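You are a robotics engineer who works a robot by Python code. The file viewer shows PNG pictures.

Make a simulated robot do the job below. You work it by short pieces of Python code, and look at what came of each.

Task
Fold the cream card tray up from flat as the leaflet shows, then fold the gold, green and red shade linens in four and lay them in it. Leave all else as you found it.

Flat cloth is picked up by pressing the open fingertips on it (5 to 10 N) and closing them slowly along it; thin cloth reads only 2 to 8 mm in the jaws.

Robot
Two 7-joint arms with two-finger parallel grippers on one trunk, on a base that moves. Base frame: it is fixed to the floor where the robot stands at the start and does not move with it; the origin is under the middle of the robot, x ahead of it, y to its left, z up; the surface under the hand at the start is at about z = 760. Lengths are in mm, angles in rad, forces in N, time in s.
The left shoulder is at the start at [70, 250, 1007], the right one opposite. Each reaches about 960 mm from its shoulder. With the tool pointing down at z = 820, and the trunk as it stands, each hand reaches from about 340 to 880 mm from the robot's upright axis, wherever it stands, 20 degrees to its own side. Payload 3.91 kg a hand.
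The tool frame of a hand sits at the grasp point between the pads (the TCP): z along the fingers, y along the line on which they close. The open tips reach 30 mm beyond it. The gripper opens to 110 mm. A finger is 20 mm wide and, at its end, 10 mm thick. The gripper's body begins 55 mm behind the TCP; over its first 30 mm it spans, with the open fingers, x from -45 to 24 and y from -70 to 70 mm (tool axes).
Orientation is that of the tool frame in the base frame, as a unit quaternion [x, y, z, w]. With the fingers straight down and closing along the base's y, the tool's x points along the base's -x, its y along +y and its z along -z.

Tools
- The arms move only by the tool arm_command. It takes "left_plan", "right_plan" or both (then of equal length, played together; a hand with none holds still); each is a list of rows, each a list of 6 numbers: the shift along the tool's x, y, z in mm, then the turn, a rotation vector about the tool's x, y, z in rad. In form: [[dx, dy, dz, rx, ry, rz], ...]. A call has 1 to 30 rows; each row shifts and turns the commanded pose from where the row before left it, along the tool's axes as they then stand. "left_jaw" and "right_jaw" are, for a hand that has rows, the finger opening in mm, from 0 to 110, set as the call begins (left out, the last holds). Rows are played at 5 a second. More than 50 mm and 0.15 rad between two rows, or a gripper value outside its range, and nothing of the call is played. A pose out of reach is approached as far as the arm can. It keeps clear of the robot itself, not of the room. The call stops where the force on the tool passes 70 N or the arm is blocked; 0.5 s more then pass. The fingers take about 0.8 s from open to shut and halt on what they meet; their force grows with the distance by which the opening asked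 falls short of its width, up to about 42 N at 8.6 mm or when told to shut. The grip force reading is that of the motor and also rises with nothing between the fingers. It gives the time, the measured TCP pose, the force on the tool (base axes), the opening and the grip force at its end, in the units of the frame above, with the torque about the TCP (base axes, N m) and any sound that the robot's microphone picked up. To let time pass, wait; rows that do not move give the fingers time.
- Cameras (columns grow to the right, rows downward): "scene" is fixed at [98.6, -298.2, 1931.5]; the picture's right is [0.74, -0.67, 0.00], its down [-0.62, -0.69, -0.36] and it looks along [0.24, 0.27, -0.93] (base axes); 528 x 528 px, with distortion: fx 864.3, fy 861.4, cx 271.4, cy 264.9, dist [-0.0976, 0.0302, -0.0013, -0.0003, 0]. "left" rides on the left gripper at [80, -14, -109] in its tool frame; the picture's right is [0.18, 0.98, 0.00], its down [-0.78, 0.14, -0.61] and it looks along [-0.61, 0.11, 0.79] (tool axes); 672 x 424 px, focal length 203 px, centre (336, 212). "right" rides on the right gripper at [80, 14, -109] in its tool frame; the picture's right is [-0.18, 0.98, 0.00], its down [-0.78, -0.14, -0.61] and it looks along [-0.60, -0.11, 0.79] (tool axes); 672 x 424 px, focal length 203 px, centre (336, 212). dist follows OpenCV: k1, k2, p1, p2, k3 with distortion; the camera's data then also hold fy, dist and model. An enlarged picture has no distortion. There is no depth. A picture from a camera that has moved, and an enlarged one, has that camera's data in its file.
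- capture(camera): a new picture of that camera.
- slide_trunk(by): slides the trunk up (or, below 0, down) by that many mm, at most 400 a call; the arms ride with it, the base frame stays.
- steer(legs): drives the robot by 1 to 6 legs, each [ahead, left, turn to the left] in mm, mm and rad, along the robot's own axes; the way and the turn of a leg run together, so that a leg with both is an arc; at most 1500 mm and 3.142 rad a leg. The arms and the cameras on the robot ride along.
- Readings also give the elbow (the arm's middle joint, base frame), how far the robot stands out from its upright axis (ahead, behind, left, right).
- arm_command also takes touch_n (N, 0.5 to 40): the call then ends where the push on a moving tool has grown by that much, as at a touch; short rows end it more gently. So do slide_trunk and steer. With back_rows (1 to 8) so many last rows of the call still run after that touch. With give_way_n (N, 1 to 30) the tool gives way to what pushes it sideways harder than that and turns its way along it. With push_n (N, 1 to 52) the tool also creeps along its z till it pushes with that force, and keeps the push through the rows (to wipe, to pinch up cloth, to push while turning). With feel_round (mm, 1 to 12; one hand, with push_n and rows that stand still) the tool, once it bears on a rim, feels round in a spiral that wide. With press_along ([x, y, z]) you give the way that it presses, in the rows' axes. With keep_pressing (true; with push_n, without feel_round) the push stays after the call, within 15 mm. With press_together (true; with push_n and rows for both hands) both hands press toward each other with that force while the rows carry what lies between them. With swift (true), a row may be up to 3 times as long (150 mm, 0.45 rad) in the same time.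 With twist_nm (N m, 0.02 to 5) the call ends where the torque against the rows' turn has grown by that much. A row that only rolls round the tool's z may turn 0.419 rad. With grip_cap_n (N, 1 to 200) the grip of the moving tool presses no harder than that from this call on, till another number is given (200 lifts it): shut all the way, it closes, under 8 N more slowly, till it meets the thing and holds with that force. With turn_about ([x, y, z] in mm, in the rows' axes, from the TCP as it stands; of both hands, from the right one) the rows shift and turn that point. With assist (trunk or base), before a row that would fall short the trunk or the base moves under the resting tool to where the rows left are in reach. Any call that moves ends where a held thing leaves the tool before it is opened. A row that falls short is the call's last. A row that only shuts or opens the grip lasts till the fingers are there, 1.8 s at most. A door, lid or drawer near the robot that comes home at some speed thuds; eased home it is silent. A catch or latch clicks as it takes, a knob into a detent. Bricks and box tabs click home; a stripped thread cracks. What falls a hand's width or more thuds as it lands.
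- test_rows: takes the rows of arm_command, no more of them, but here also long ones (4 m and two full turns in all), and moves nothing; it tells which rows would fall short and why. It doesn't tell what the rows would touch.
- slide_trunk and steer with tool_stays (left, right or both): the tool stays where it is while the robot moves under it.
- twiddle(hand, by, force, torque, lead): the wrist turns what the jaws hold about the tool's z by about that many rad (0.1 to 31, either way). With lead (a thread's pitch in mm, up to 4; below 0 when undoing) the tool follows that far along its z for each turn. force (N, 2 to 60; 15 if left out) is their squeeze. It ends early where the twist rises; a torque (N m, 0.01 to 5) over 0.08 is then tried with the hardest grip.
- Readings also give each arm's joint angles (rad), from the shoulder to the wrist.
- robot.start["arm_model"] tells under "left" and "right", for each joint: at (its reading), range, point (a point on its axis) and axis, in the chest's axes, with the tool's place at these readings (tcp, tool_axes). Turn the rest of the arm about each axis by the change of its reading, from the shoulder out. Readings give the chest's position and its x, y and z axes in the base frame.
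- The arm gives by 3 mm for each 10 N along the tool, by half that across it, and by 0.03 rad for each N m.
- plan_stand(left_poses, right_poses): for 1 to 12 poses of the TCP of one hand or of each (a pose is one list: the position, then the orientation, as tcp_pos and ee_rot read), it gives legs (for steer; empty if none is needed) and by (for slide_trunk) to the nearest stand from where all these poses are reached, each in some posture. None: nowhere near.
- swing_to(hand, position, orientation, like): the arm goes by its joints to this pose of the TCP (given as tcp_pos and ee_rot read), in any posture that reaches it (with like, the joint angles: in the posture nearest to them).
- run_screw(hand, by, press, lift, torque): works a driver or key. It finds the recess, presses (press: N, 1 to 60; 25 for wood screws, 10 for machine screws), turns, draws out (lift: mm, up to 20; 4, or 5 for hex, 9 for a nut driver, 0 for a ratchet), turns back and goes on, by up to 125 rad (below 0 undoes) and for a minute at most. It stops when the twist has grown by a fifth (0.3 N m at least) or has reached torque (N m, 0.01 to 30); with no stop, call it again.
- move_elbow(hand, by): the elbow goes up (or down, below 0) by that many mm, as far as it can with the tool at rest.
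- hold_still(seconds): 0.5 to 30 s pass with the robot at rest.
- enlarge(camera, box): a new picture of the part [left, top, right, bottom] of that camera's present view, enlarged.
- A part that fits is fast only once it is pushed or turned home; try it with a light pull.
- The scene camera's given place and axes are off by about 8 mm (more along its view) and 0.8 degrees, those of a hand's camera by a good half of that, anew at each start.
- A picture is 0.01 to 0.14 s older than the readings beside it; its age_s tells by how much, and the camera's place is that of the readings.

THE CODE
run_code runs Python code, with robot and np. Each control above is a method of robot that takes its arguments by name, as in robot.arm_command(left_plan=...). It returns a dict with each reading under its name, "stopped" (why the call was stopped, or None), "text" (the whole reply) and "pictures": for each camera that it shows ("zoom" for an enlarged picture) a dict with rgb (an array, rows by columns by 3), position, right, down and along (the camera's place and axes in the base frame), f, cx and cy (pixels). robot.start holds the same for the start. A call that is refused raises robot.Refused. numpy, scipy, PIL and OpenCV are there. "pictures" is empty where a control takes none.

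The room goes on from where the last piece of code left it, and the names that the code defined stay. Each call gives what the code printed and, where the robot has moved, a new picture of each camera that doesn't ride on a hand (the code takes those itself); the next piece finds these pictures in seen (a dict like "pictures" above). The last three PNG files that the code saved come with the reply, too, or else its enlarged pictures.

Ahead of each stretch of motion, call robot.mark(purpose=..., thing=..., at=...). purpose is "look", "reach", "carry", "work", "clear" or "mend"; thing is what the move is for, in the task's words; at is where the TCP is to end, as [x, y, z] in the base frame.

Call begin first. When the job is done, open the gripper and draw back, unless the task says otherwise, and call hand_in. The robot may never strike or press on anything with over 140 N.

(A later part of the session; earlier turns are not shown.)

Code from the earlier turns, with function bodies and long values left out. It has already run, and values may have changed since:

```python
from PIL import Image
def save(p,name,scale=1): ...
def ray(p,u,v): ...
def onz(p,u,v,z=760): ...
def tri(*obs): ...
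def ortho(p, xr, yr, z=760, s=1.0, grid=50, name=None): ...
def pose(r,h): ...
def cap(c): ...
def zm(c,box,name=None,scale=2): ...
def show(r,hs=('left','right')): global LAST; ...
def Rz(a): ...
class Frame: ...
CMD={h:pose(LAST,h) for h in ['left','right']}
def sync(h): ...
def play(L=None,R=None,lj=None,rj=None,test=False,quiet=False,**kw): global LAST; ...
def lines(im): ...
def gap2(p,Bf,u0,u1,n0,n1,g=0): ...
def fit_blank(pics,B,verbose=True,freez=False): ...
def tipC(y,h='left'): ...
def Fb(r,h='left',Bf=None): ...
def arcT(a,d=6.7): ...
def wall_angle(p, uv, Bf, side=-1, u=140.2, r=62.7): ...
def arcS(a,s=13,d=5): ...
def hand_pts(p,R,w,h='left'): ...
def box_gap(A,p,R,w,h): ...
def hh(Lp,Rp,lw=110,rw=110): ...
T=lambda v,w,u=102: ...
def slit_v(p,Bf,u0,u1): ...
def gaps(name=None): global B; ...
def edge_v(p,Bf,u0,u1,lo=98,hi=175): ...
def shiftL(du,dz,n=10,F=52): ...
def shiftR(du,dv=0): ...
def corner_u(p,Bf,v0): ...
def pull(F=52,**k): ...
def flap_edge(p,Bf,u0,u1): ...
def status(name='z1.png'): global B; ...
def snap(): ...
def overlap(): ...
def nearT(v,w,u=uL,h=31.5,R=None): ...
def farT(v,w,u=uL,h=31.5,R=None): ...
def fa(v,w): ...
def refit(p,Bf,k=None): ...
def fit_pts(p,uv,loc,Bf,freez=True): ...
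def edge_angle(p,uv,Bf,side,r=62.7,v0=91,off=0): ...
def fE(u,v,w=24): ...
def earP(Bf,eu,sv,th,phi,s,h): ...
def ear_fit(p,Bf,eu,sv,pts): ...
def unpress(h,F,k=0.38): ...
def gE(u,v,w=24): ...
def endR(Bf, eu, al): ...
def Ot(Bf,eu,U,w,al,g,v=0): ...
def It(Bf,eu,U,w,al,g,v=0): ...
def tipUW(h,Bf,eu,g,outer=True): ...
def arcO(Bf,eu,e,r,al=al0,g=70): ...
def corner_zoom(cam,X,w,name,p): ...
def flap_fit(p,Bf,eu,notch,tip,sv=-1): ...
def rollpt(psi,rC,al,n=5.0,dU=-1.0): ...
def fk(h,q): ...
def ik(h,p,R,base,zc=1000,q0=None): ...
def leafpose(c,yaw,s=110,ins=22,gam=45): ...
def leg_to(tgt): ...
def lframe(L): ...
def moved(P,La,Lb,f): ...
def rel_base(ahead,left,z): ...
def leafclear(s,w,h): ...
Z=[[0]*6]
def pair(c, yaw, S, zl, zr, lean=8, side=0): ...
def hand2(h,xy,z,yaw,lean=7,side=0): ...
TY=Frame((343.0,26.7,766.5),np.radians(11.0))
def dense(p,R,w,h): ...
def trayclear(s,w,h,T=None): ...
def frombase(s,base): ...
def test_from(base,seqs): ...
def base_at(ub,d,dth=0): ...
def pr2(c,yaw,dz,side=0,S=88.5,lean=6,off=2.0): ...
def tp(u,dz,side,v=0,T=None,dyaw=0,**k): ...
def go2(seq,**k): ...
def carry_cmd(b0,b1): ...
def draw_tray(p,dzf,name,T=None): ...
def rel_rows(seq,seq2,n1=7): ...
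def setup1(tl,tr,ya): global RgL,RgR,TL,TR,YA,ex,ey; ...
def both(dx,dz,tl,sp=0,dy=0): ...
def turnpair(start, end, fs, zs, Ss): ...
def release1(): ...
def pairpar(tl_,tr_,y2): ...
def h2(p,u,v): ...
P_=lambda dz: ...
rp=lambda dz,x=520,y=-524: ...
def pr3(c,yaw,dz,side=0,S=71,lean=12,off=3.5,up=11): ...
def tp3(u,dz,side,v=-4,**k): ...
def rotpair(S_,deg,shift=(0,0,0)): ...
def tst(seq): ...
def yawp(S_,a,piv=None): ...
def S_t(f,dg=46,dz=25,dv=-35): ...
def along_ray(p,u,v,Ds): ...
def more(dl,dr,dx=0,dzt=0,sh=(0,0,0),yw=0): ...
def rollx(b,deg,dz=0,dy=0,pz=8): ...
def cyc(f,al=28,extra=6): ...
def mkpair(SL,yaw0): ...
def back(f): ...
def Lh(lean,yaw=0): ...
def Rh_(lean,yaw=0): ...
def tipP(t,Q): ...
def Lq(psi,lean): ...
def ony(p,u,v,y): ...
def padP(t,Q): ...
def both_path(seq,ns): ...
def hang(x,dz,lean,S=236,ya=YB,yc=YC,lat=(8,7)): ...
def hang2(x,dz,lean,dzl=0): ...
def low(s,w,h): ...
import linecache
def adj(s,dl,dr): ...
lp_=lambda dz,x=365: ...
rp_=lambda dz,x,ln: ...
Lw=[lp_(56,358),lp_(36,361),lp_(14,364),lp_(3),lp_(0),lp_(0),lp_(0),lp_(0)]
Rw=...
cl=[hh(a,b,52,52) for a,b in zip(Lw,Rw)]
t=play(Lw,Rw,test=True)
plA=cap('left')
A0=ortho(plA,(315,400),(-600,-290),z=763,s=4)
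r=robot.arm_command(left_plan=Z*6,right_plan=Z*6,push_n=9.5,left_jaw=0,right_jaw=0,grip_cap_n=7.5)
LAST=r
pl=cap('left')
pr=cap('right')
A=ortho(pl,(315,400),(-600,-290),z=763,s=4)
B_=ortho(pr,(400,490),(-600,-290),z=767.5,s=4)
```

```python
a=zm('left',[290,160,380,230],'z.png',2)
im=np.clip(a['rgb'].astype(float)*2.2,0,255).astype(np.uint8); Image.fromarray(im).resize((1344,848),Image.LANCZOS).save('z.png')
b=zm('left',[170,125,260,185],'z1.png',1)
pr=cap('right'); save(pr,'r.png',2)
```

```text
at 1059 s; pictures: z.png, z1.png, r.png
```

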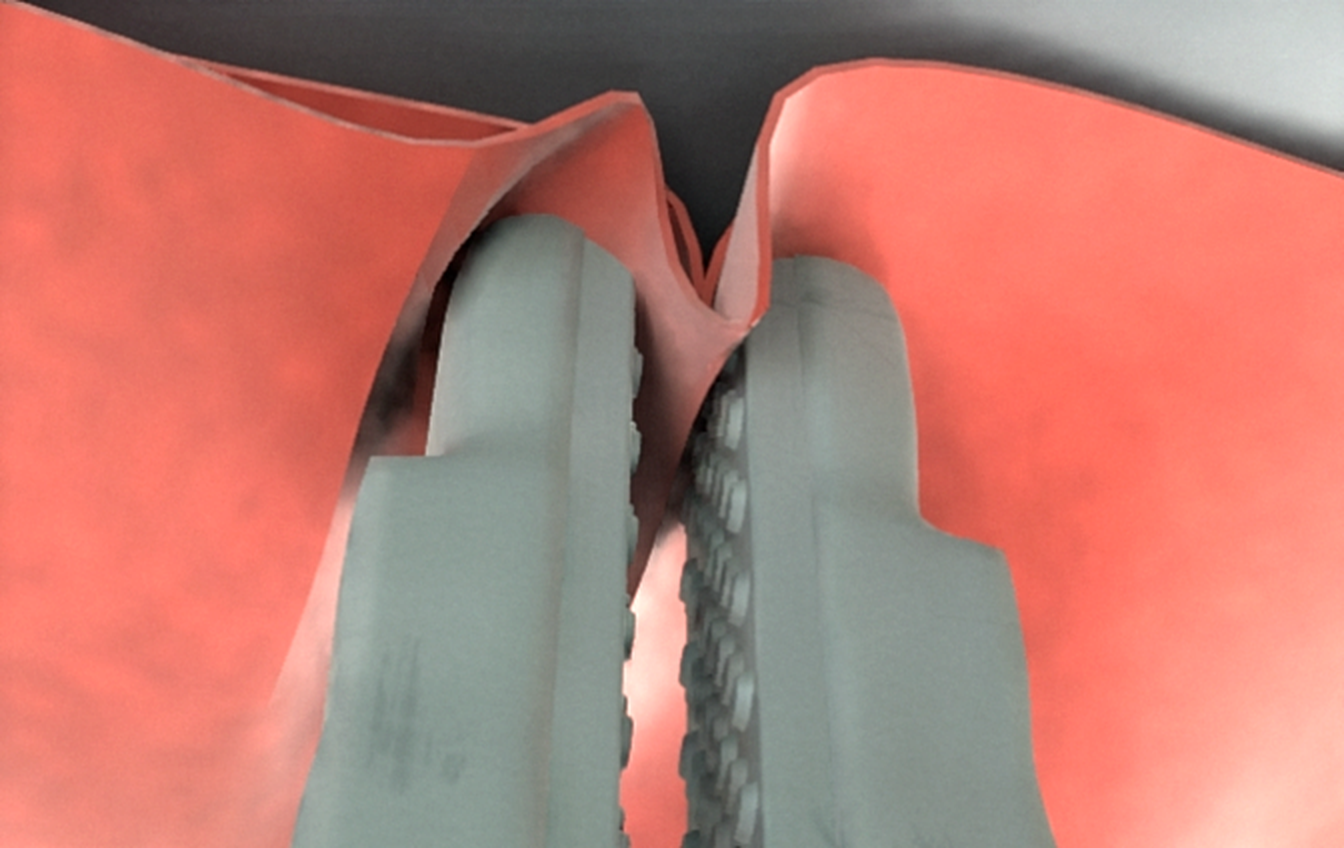

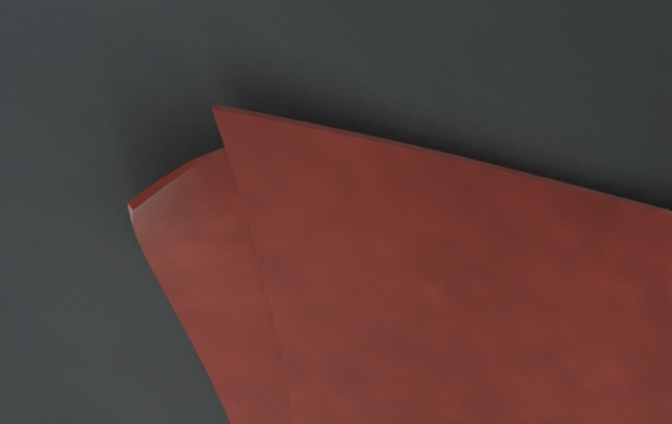

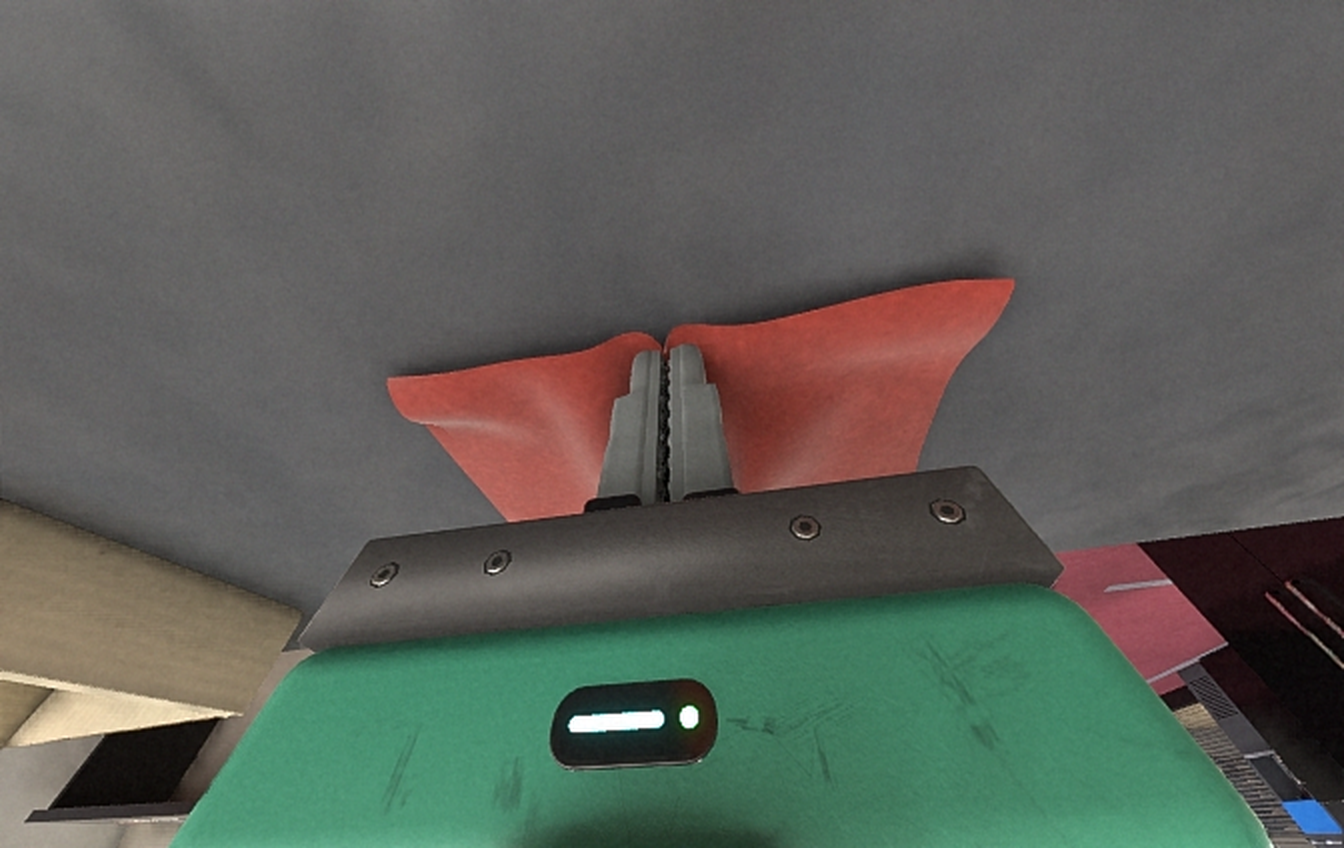

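```python
unpress('left',10.1,0.42); unpress('right',9.4,0.49)
tl_=np.array([365,-447.3]); tr_=np.array([454,-441.6]); c2,S2_,off2=pairpar(tl_,tr_,0.0); print(c2,S2_,off2)
def pr4(c,yaw,dz,side=0): return pr2(c,yaw,dz,side,S=S2_,lean=7,off=off2)
def tp4(u,dz,side,v=-4,dyaw=0):
    c=TY.c+u*TY.u+v*TY.v; return pr4(c[:2],TY.a+dyaw,dz,side)
seq=[pr4(c2,0,6),pr4(c2,0,60),pr4(c2,0.01,130),pr4(c2+[-12,8],0.036,195)]
print([hh(a,b,6,6) for a,b in seq],tst(seq))
robot.mark(purpose='work',thing='red linen: lift it by its middle so it folds in four',at=seq[-1][0][0].tolist())
r=play([seq[0][0]]*3,[seq[0][1]]*3,lj=0,rj=0,grip_cap_n=22)
r=go2(seq[1:],step=22)
robot.hold_still(seconds=0.5)
a=zm('left',[260,70,410,230],'l.png',2);b=zm('right',[250,70,420,230],'r.png',2)
```

```text
[ 409.5  -444.45] 89.0 2.8499999999999943
[20, 20, 20, 20] (7, 'every row is in reach')
t 1060.3 stopped None
  left pos [361.0, -447.1, 798.2] F [1.7, -0.4, 0.5] T [0.11, -0.01, 0.04] w 3.9 gf 22.7 q [1.772, 0.248, -1.854, 1.719, 1.602, -1.297, 1.424]
  right pos [457.6, -442.0, 801.6] F [-1.5, 0.3, 0.1] T [-0.06, 0.04, -0.01] w 2.0 gf 21.8 q [1.798, 0.195, -1.986, 1.276, -1.14, 1.356, 0.998]
  {'left_mean force': [1.59, -0.53, 0.36], 'right_mean force': [-1.51, 0.1, 0.01], "left joints allow a turn about the tool's z of": [2.967, -1.571], "right joints allow a turn about the tool's z of": [2.269, -2.967]}
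  err left [-0.34  0.2   0.12] 0.0034
  err right [-0.06 -0.4  -0.88] 0.0045
t 1062.7 stopped None
  left pos [350.0, -440.4, 987.2] F [0.7, -0.7, -0.2] T [0.11, 0.0, 0.03] w 3.8 gf 22.2 q [2.007, 0.283, -1.656, 1.669, 1.868, -1.545, 1.365]
  right pos [445.2, -431.7, 990.6] F [-0.7, 0.2, -0.4] T [-0.03, 0.01, 0.0] w 2.0 gf 21.6 q [2.016, 0.182, -1.841, 1.197, -1.002, 1.639, 0.96]
  {"left joints allow a turn about the tool's z of": [2.967, -2.269], "right joints allow a turn about the tool's z of": [2.269, -2.967]}
  err left [0.52 0.63 0.12] 0.0045
  err right [-0.32  0.17 -0.88] 0.0019
at 1064 s; pictures: scene, l.png, r.png
```

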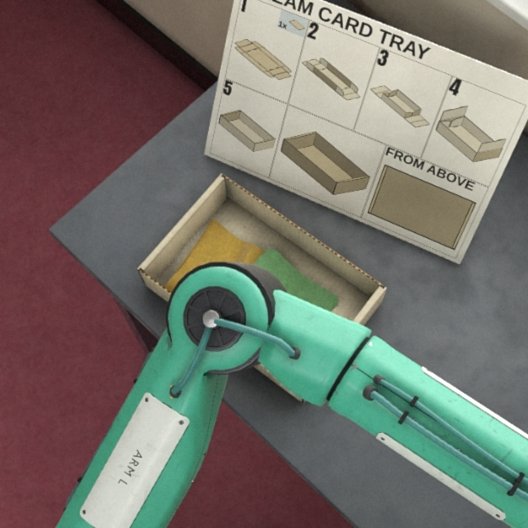

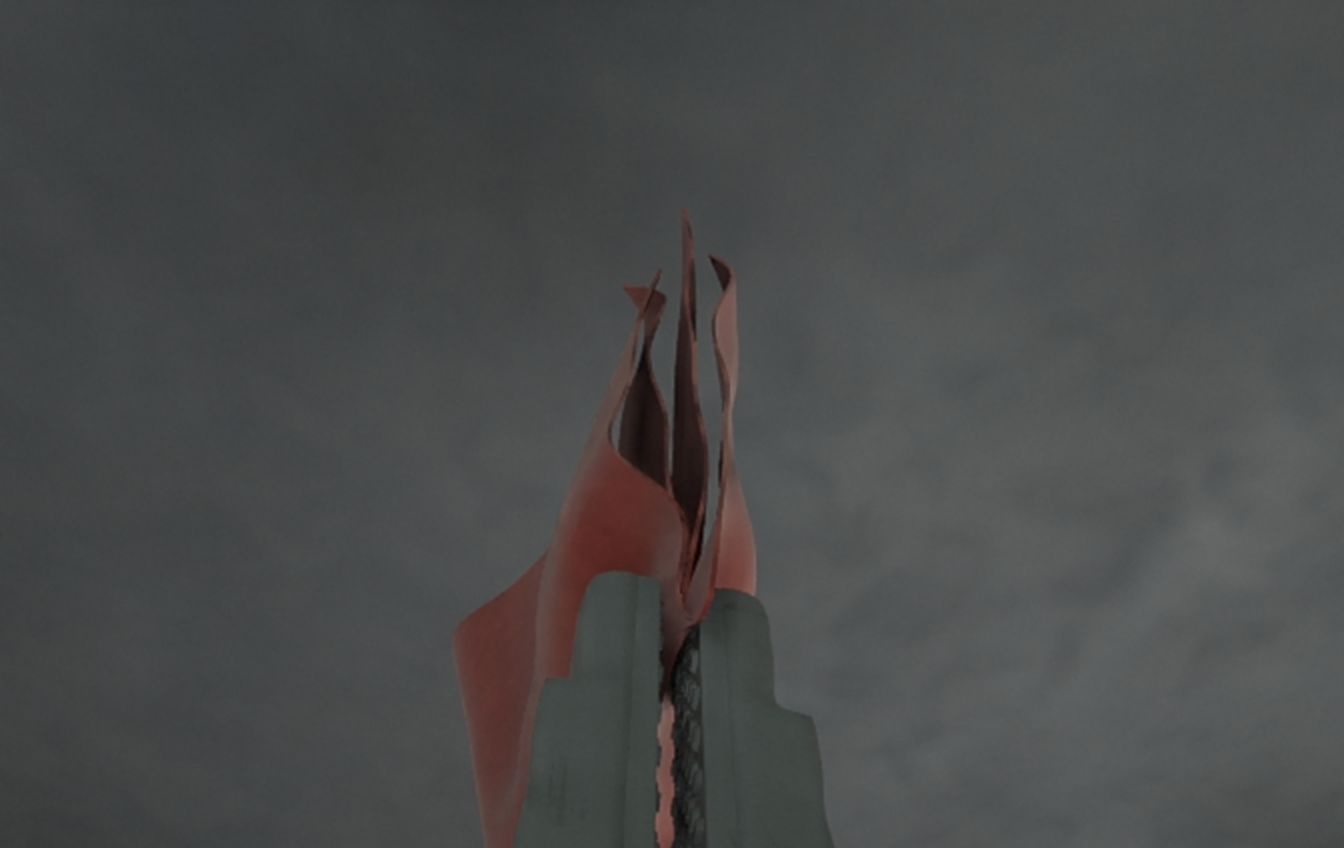

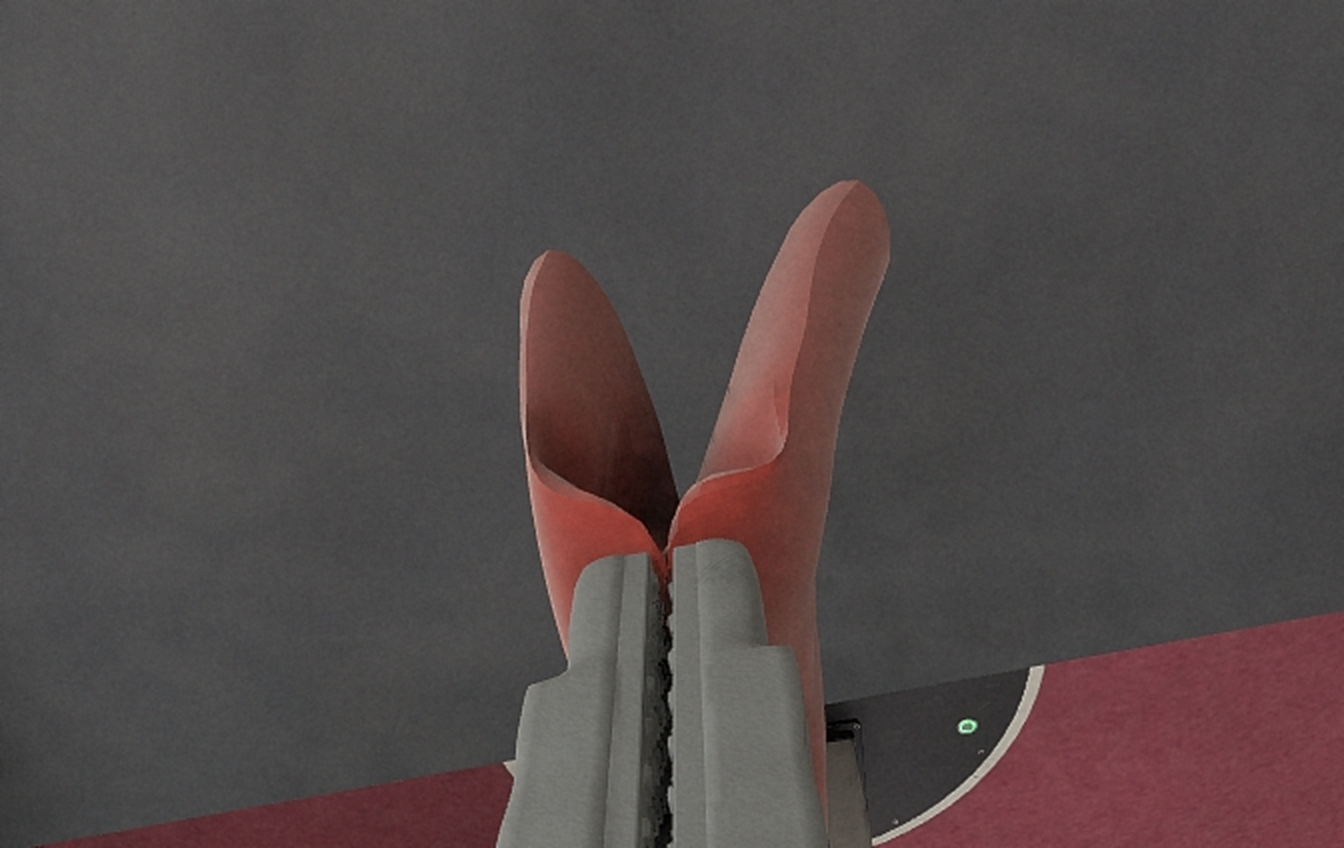

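```python
pL,QL=pose(LAST,'left'); pR,QR=pose(LAST,'right'); tL=pL+QL@[0,0,30]; tR=pR+QR@[0,0,30]
print(tL.round(),tR.round())
for n,uv in [('IL',(686,209)),('OL',(709,256)),('OR',(660,270)),('IR',(623,288))]:
    print(n,[(onz(*h2(a,*uv),tL[2]-d)-tL).round().tolist() for d in (95,105,115)])
for n,uv in [('left tube',(548,251)),('right tube',(855,181))]:
    print(n,[(onz(*h2(b,*uv),tR[2]-d)-tR).round().tolist() for d in (90,100,110)])
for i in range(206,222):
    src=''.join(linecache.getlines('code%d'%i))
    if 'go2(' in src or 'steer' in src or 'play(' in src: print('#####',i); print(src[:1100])
```

```text
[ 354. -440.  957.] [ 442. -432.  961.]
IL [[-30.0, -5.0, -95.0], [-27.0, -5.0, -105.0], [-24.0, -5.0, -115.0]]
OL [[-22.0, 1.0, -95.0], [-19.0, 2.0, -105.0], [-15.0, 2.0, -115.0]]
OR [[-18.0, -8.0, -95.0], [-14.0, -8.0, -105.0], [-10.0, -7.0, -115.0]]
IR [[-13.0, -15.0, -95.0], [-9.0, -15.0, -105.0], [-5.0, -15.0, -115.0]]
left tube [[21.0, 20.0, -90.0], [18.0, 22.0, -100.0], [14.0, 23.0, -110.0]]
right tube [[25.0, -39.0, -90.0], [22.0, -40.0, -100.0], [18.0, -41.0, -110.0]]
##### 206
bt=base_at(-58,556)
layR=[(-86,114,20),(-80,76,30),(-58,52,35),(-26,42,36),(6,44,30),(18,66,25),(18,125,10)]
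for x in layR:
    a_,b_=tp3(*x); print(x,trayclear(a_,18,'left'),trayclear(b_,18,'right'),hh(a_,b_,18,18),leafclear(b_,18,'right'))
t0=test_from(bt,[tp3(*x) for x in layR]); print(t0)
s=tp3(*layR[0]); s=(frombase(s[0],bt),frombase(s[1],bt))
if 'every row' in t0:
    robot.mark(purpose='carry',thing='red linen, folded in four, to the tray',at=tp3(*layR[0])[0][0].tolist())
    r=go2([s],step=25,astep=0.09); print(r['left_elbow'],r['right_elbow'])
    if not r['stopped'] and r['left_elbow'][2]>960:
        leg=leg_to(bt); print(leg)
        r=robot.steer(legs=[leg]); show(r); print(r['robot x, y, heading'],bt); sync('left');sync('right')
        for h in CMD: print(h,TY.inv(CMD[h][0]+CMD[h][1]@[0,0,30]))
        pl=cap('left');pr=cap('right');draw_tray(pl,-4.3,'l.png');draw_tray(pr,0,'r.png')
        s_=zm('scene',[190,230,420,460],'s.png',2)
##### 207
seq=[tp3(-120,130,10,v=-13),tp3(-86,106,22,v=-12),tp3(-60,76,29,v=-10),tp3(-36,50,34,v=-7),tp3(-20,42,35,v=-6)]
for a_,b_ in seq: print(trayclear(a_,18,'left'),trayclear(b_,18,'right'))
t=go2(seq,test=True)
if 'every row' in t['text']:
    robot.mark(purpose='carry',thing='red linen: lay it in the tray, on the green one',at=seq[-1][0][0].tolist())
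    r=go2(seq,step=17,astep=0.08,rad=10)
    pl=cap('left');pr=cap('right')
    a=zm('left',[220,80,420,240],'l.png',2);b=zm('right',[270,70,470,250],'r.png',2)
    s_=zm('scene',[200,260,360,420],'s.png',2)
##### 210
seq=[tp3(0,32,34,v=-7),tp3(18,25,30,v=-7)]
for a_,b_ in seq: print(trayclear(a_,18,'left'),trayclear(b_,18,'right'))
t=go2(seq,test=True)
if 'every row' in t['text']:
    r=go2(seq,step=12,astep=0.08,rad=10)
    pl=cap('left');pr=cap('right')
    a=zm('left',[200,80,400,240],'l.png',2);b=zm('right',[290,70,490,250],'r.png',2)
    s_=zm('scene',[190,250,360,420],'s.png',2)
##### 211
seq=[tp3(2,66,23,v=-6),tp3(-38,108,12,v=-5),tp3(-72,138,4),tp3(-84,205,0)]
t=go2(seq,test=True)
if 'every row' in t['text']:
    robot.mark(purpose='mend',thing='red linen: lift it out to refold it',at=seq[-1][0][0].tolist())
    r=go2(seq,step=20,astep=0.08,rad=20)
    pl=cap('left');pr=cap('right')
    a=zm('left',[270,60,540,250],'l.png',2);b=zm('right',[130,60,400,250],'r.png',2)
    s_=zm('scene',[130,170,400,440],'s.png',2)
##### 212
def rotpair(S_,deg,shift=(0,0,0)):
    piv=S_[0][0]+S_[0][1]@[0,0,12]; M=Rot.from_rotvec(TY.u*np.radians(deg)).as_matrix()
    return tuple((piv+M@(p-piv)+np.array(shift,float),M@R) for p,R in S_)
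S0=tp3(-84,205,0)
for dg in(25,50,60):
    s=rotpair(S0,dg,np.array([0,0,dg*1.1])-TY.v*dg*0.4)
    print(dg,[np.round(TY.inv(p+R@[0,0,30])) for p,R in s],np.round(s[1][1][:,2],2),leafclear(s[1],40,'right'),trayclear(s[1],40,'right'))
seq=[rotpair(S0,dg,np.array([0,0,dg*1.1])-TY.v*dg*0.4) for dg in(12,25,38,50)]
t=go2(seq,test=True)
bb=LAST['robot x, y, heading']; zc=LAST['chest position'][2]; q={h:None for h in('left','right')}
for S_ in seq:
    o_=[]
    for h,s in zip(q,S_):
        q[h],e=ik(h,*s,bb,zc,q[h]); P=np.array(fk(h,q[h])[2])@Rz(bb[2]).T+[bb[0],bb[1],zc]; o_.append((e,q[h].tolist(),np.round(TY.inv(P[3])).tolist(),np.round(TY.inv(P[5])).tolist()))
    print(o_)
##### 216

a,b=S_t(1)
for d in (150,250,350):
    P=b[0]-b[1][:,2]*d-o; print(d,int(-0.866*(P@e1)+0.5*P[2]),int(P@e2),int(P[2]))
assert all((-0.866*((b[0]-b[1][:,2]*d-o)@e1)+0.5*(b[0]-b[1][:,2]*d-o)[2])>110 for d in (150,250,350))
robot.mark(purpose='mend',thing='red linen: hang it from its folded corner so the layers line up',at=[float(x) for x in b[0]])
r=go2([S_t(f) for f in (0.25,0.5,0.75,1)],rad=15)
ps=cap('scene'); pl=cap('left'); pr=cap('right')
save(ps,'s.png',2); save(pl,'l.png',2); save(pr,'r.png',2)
at 1064 s; pictures: none, as the robot has not moved
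```

```python
layF=[(-212,138,5),(-140,92,20),(-88,69,28),(-42,45,34),(-22,29,35)]
relF=[(-20,30,35),(-6,33,33),(8,38,30)]; upF=[(14,62,25),(12,125,10)]
VV=0
for x in layF+relF+upF:
    a_,b_=tp4(*x,v=VV); print(x,trayclear(a_,18,'left'),trayclear(b_,18,'right'),hh(a_,b_,18,18),leafclear(b_,18,'right'),low(b_,18,'right')[2])
for ub,d in [(-200,590),(-170,580),(-140,570),(-100,560),(-58,556)]:
    print(ub,d,test_from(base_at(ub,d),[tp4(*x,v=VV) for x in layF+relF+upF])[:260])
x,y,th=LAST['robot x, y, heading']; print(Rz(th).T@((tL+tR)/2-[x,y,0]))
```

```text
(-212, 138, 5) [309, 87, 93, 152] [304, 83, 150, 90] 20 169 136.0
(-140, 92, 20) [199, 21, 39, 125] [194, 24, 125, 39] 20 124 85.6
(-88, 69, 28) [130, 30, 33, 111] [125, 35, 111, 33] 20 97 60.3
(-42, 45, 34) [66, 75, 12, 100] [62, 80, 100, 12] 20 71 34.7
(-22, 29, 35) [39, 95, 8, 99] [34, 100, 99, 8] 20 59 18.5
(-20, 30, 35) [38, 97, 8, 99] [33, 102, 99, 8] 20 59 19.5
(-6, 33, 33) [32, 110, 9, 99] [27, 116, 99, 9] 20 60 23.0
(8, 38, 30) [28, 124, 12, 100] [23, 130, 100, 12] 20 62 28.8
(14, 62, 25) [47, 129, 32, 110] [44, 135, 110, 32] 20 77 54.2
(12, 125, 10) [121, 140, 65, 136] [116, 145, 136, 65] 20 119 121.7
-200 590 right hand would fall short: row 4, 5, 6, 7, 8, 9, 10 (row 4: joint 2, 6 at its end (1 is at the shoulder); short by 52.0 mm and 0.105 rad; no clear posture reaches the last pose from here; it does with the base 100.0 mm ahead and 0.0 to the left and the trunk
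-170 580 right hand would fall short: row 4, 5, 6, 7, 8, 9, 10 (row 4: joint 2, 6 at its end (1 is at the shoulder); short by 22.0 mm and 0.035 rad; no clear posture reaches the last pose from here; it does with the base 100.0 mm ahead and 0.0 to the left and the trunk
-140 570 right hand would fall short: row 5, 6, 7, 8, 9 (row 5: joint 2, 6 at its end (1 is at the shoulder); short by 15.0 mm and 0.017 rad; the last pose is in reach with the trunk moved by 150.0 mm; with assist the robot looks for a place from which the rows are in 
-100 560 every row is in reach
-58 556 every row is in reach
[592.19  -9.64 959.12]
at 1064 s; pictures: scene
```

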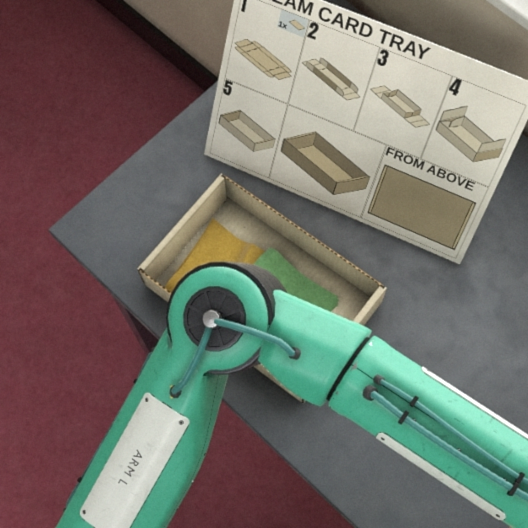

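```python
bt=base_at(-72,556)
s=tp4(-212,142,5,v=VV); sB=(frombase(s[0],bt),frombase(s[1],bt))
t0=test_from(bt,[tp4(*x,v=VV) for x in [(-212,142,5)]+layF[1:]+relF+upF]); print(t0)
assert t0.startswith('every')
robot.mark(purpose='carry',thing='red linen, folded in four, to the tray',at=s[0][0].tolist())
r=go2([sB],step=28,astep=0.09,quiet=True)
leg=leg_to(bt); print(leg)
r=robot.steer(legs=[leg]); LAST=r; show(r); print(r['robot x, y, heading'],bt); sync('left');sync('right')
for h in CMD: print(h,TY.inv(CMD[h][0]+CMD[h][1]@[0,0,30]))
pl=cap('left');pr=cap('right');draw_tray(pl,-4.3,'l.png');draw_tray(pr,0,'r.png')
```

```text
every row is in reach
[38.35311971690058, 292.6010333652815, 0.16098621771937624]
t 1068.8 stopped None
  left pos [336.6, -189.9, 933.6] F [0.1, -0.9, 0.1] T [0.15, -0.01, 0.02] w 3.8 gf 22.8 q [1.939, 0.028, -1.67, 1.588, 1.812, -1.386, 1.545]
  right pos [430.3, -165.8, 937.6] F [-0.2, 0.4, -0.1] T [-0.05, -0.02, -0.01] w 2.0 gf 21.3 q [2.04, 0.471, -1.943, 1.543, -1.1, 1.585, 0.976]
[-190.0, -145.3, 0.187] (np.float64(-189.0464663297899), np.float64(-150.06695863759072), np.float64(0.19198621771937624))
left [-214.1   -43.9   137.45]
right [-208.13   45.28  141.43]
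at 1069 s; pictures: scene, l.png, r.png
```

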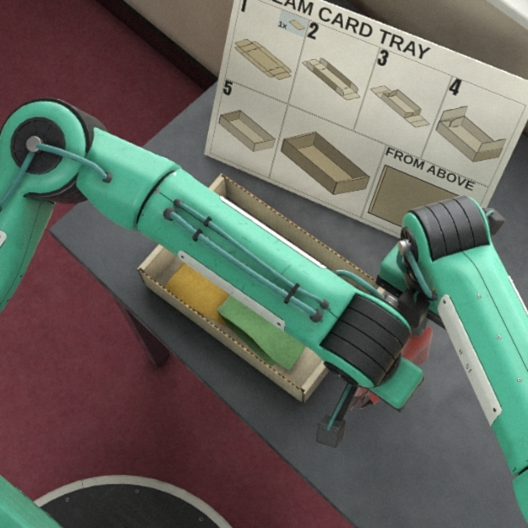

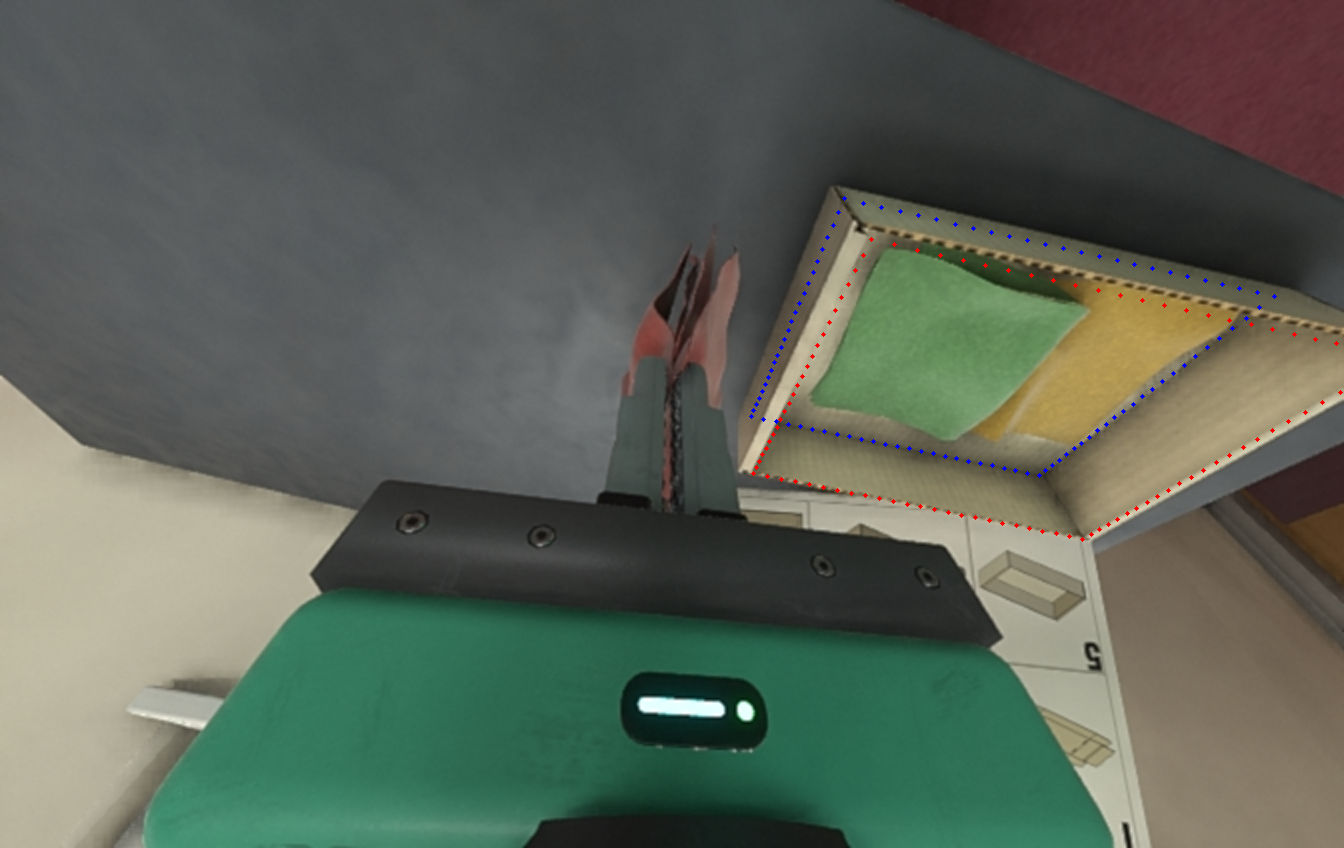

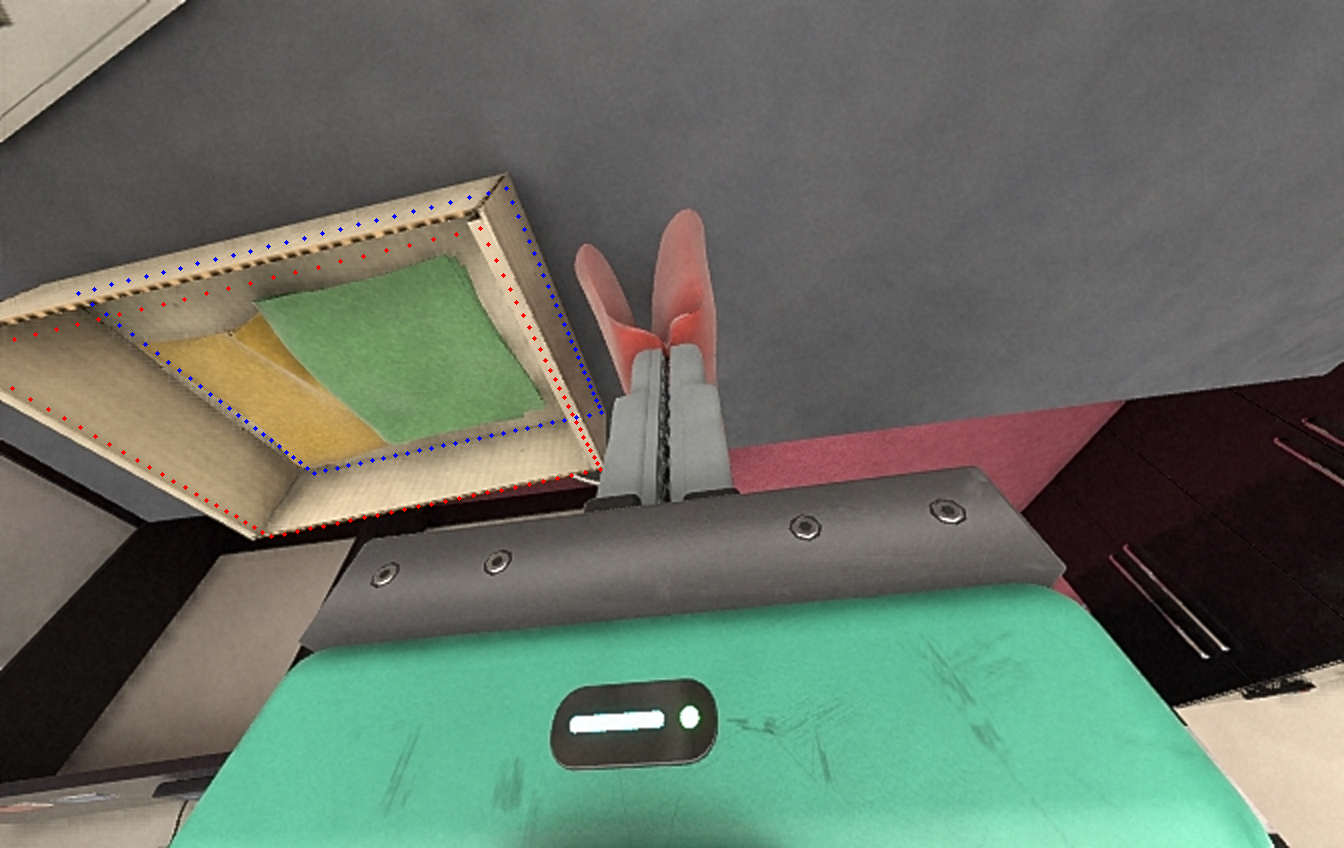

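```python
seq=[tp4(*x,v=VV) for x in layF[1:]]
t=go2(seq,test=True)
if 'every row' in t['text']:
    robot.mark(purpose='carry',thing='red linen: lay it in the tray, on the green one',at=seq[-1][0][0].tolist())
    r=go2(seq,step=18,astep=0.08,rad=15)
    a=zm('left',[170,80,420,260],'l.png',2);b=zm('right',[270,70,520,260],'r.png',2)
    s_=zm('scene',[210,240,400,430],'s.png',2)
```

```text
every row is in reach
t 1074.8 stopped None
  left pos [297.0, 11.3, 815.9] F [3.5, -0.3, 0.0] T [0.15, -0.04, 0.08] w 3.6 gf 22.2 q [1.6, 0.784, -1.703, 2.098, 1.56, -0.843, 1.342]
  right pos [389.9, 34.4, 820.3] F [-2.8, -0.4, 0.2] T [-0.01, 0.09, -0.07] w 2.0 gf 21.6 q [1.815, -0.257, -2.105, 0.995, -1.187, 1.833, 1.136]
  {"left joints allow a turn about the tool's z of": [2.967, -1.571], "right joints allow a turn about the tool's z of": [1.92, -2.967]}
  err left [-0.21  1.42  0.21] 0.0039
  err right [-0.77  0.54  0.21] 0.0028
at 1075 s; pictures: scene, l.png, r.png, s.png
```

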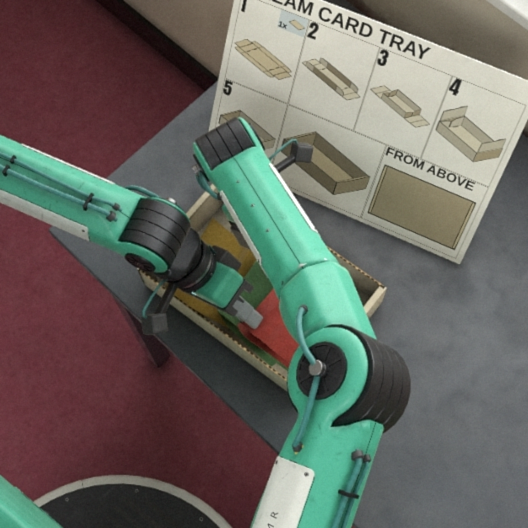

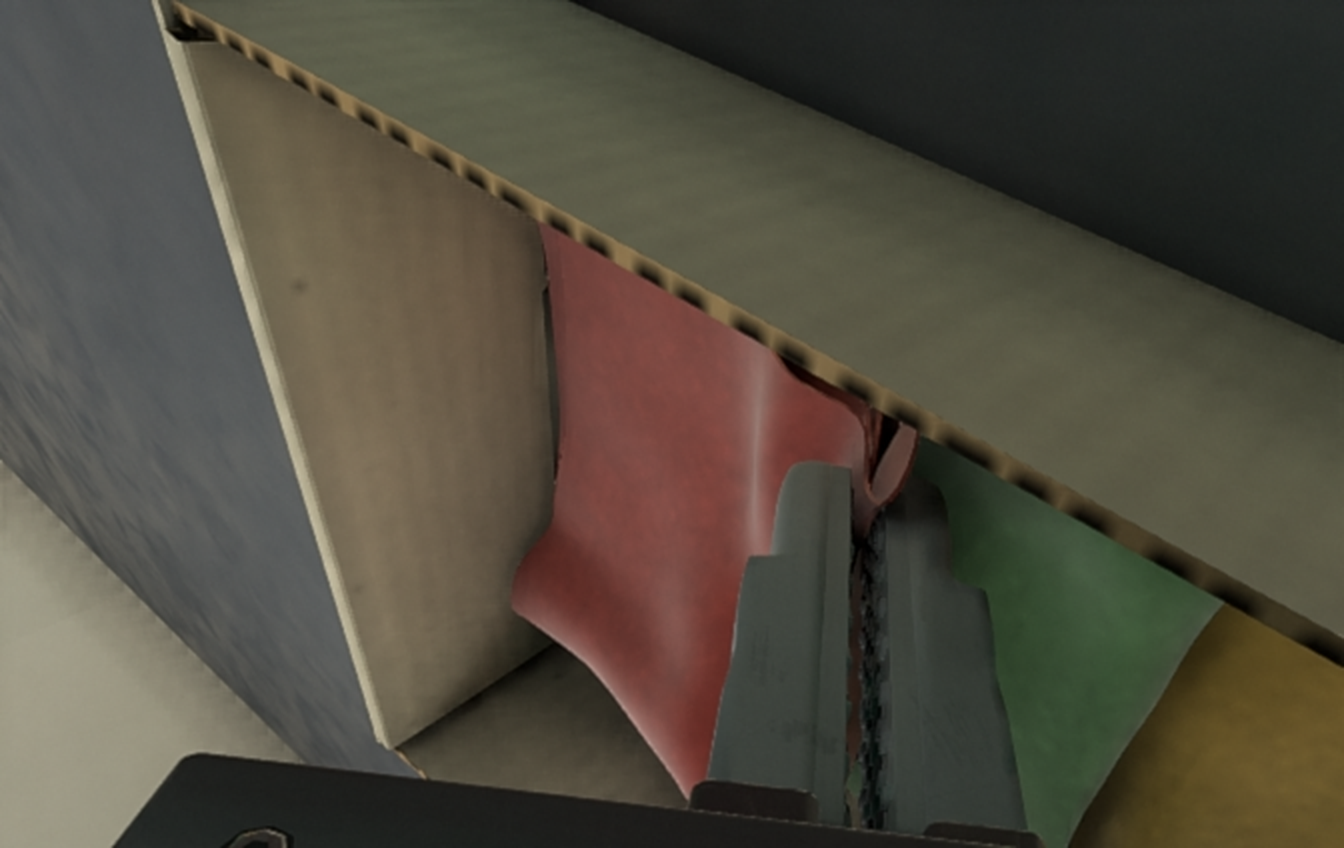

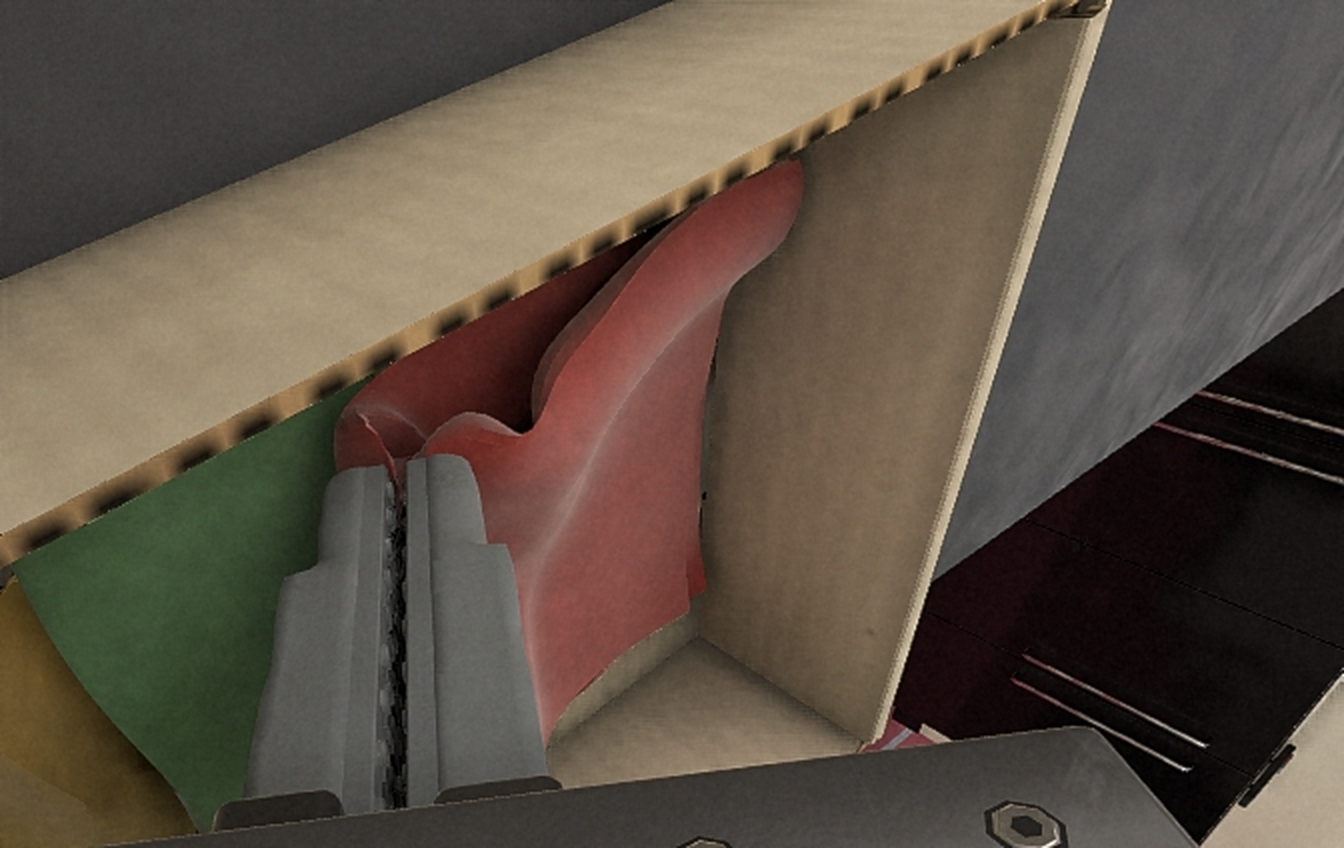

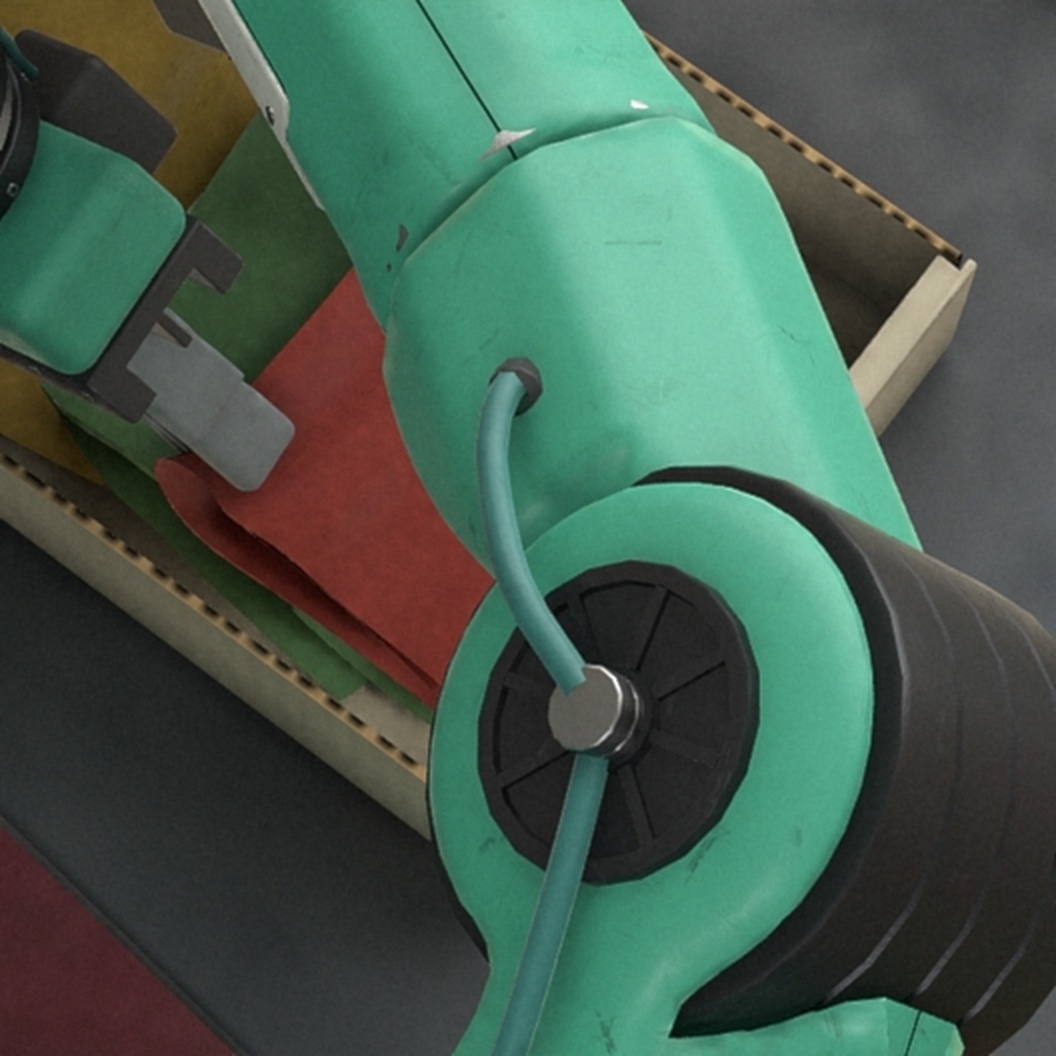

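```python
def onu(p,u,v,U):
    o_,d=ray(p,u,v); t=(U-(o_-TY.c)@TY.u)/(d@TY.u); return TY.inv(o_+t*d).round().tolist()
print('R',[onu(*h2(b,*uv),-133) for uv in [(803,165),(790,235),(727,295),(700,450),(688,612),(706,588),(698,637)]])
print('L',[onu(*h2(a,*uv),-135) for uv in [(542,225),(560,400),(552,525),(512,603),(555,645)]])
X,e=tri(h2(b,797,160),h2(a,512,605)); print(TY.inv(X).round(),e)
```

```text
R [[-133.0, 61.0, 18.0], [-133.0, 46.0, 16.0], [-133.0, 28.0, 1.0], [-133.0, -20.0, -5.0], [-133.0, -86.0, -6.0], [-133.0, -70.0, 1.0], [-133.0, -94.0, -1.0]]
L [[-135.0, -45.0, -3.0], [-135.0, 2.0, -5.0], [-135.0, 41.0, 0.0], [-135.0, 62.0, 16.0], [-135.0, 90.0, 3.0]]
[-134.   61.   16.] [0.7, 0.7]
at 1075 s; pictures: none, as the robot has not moved
```

```python
s0=tp4(*relF[0],v=VV)
L,R,L2,R2=rel_rows([tp4(*x,v=VV) for x in relF[1:]],[tp4(*x,v=VV) for x in upF],4)
L=[s0[0]]*2+L; R=[s0[1]]*2+R
print(len(L),len(L2),[min(trayclear(x,18,'left')) for x in L+L2],[min(trayclear(x,18,'right')) for x in R+R2])
t=play(L+L2,R+R2,test=True)
if 'every row' in t['text']:
    robot.mark(purpose='clear',thing='red linen: let go in the tray',at=L2[-1][0].tolist())
    r=play(L+L2,R+R2,lj=18,rj=18)
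    pl=cap('left');pr=cap('right')
    a=zm('left',[130,70,480,270],'l.png',2);b=zm('right',[200,70,550,270],'r.png',2)
```

```text
6 5 [8, 8, 8, 9, 9, 12, 25, 34, 40, 56, 65] [8, 8, 8, 9, 9, 12, 25, 34, 40, 56, 65]
every row is in reach
t 1078.1 stopped None
  left pos [291.6, 32.9, 916.7] F [0.3, -0.7, 0.0] T [0.09, 0.03, 0.02] w 17.6 gf 0.1 q [1.918, 0.641, -1.702, 2.03, 1.761, -1.325, 1.389]
  right pos [385.5, 55.9, 920.5] F [0.2, 0.4, -0.1] T [-0.05, 0.02, -0.01] w 17.9 gf 0.0 q [1.943, -0.07, -1.878, 1.133, -1.063, 1.653, 1.124]
  {"left joints allow a turn about the tool's z of": [2.967, -1.571], "right joints allow a turn about the tool's z of": [2.094, -2.967]}
  err left [-1.4   1.33  0.08] 0.0025
  err right [-0.95  0.36 -0.52] 0.0025
at 1078 s; pictures: scene, l.png, r.png
```

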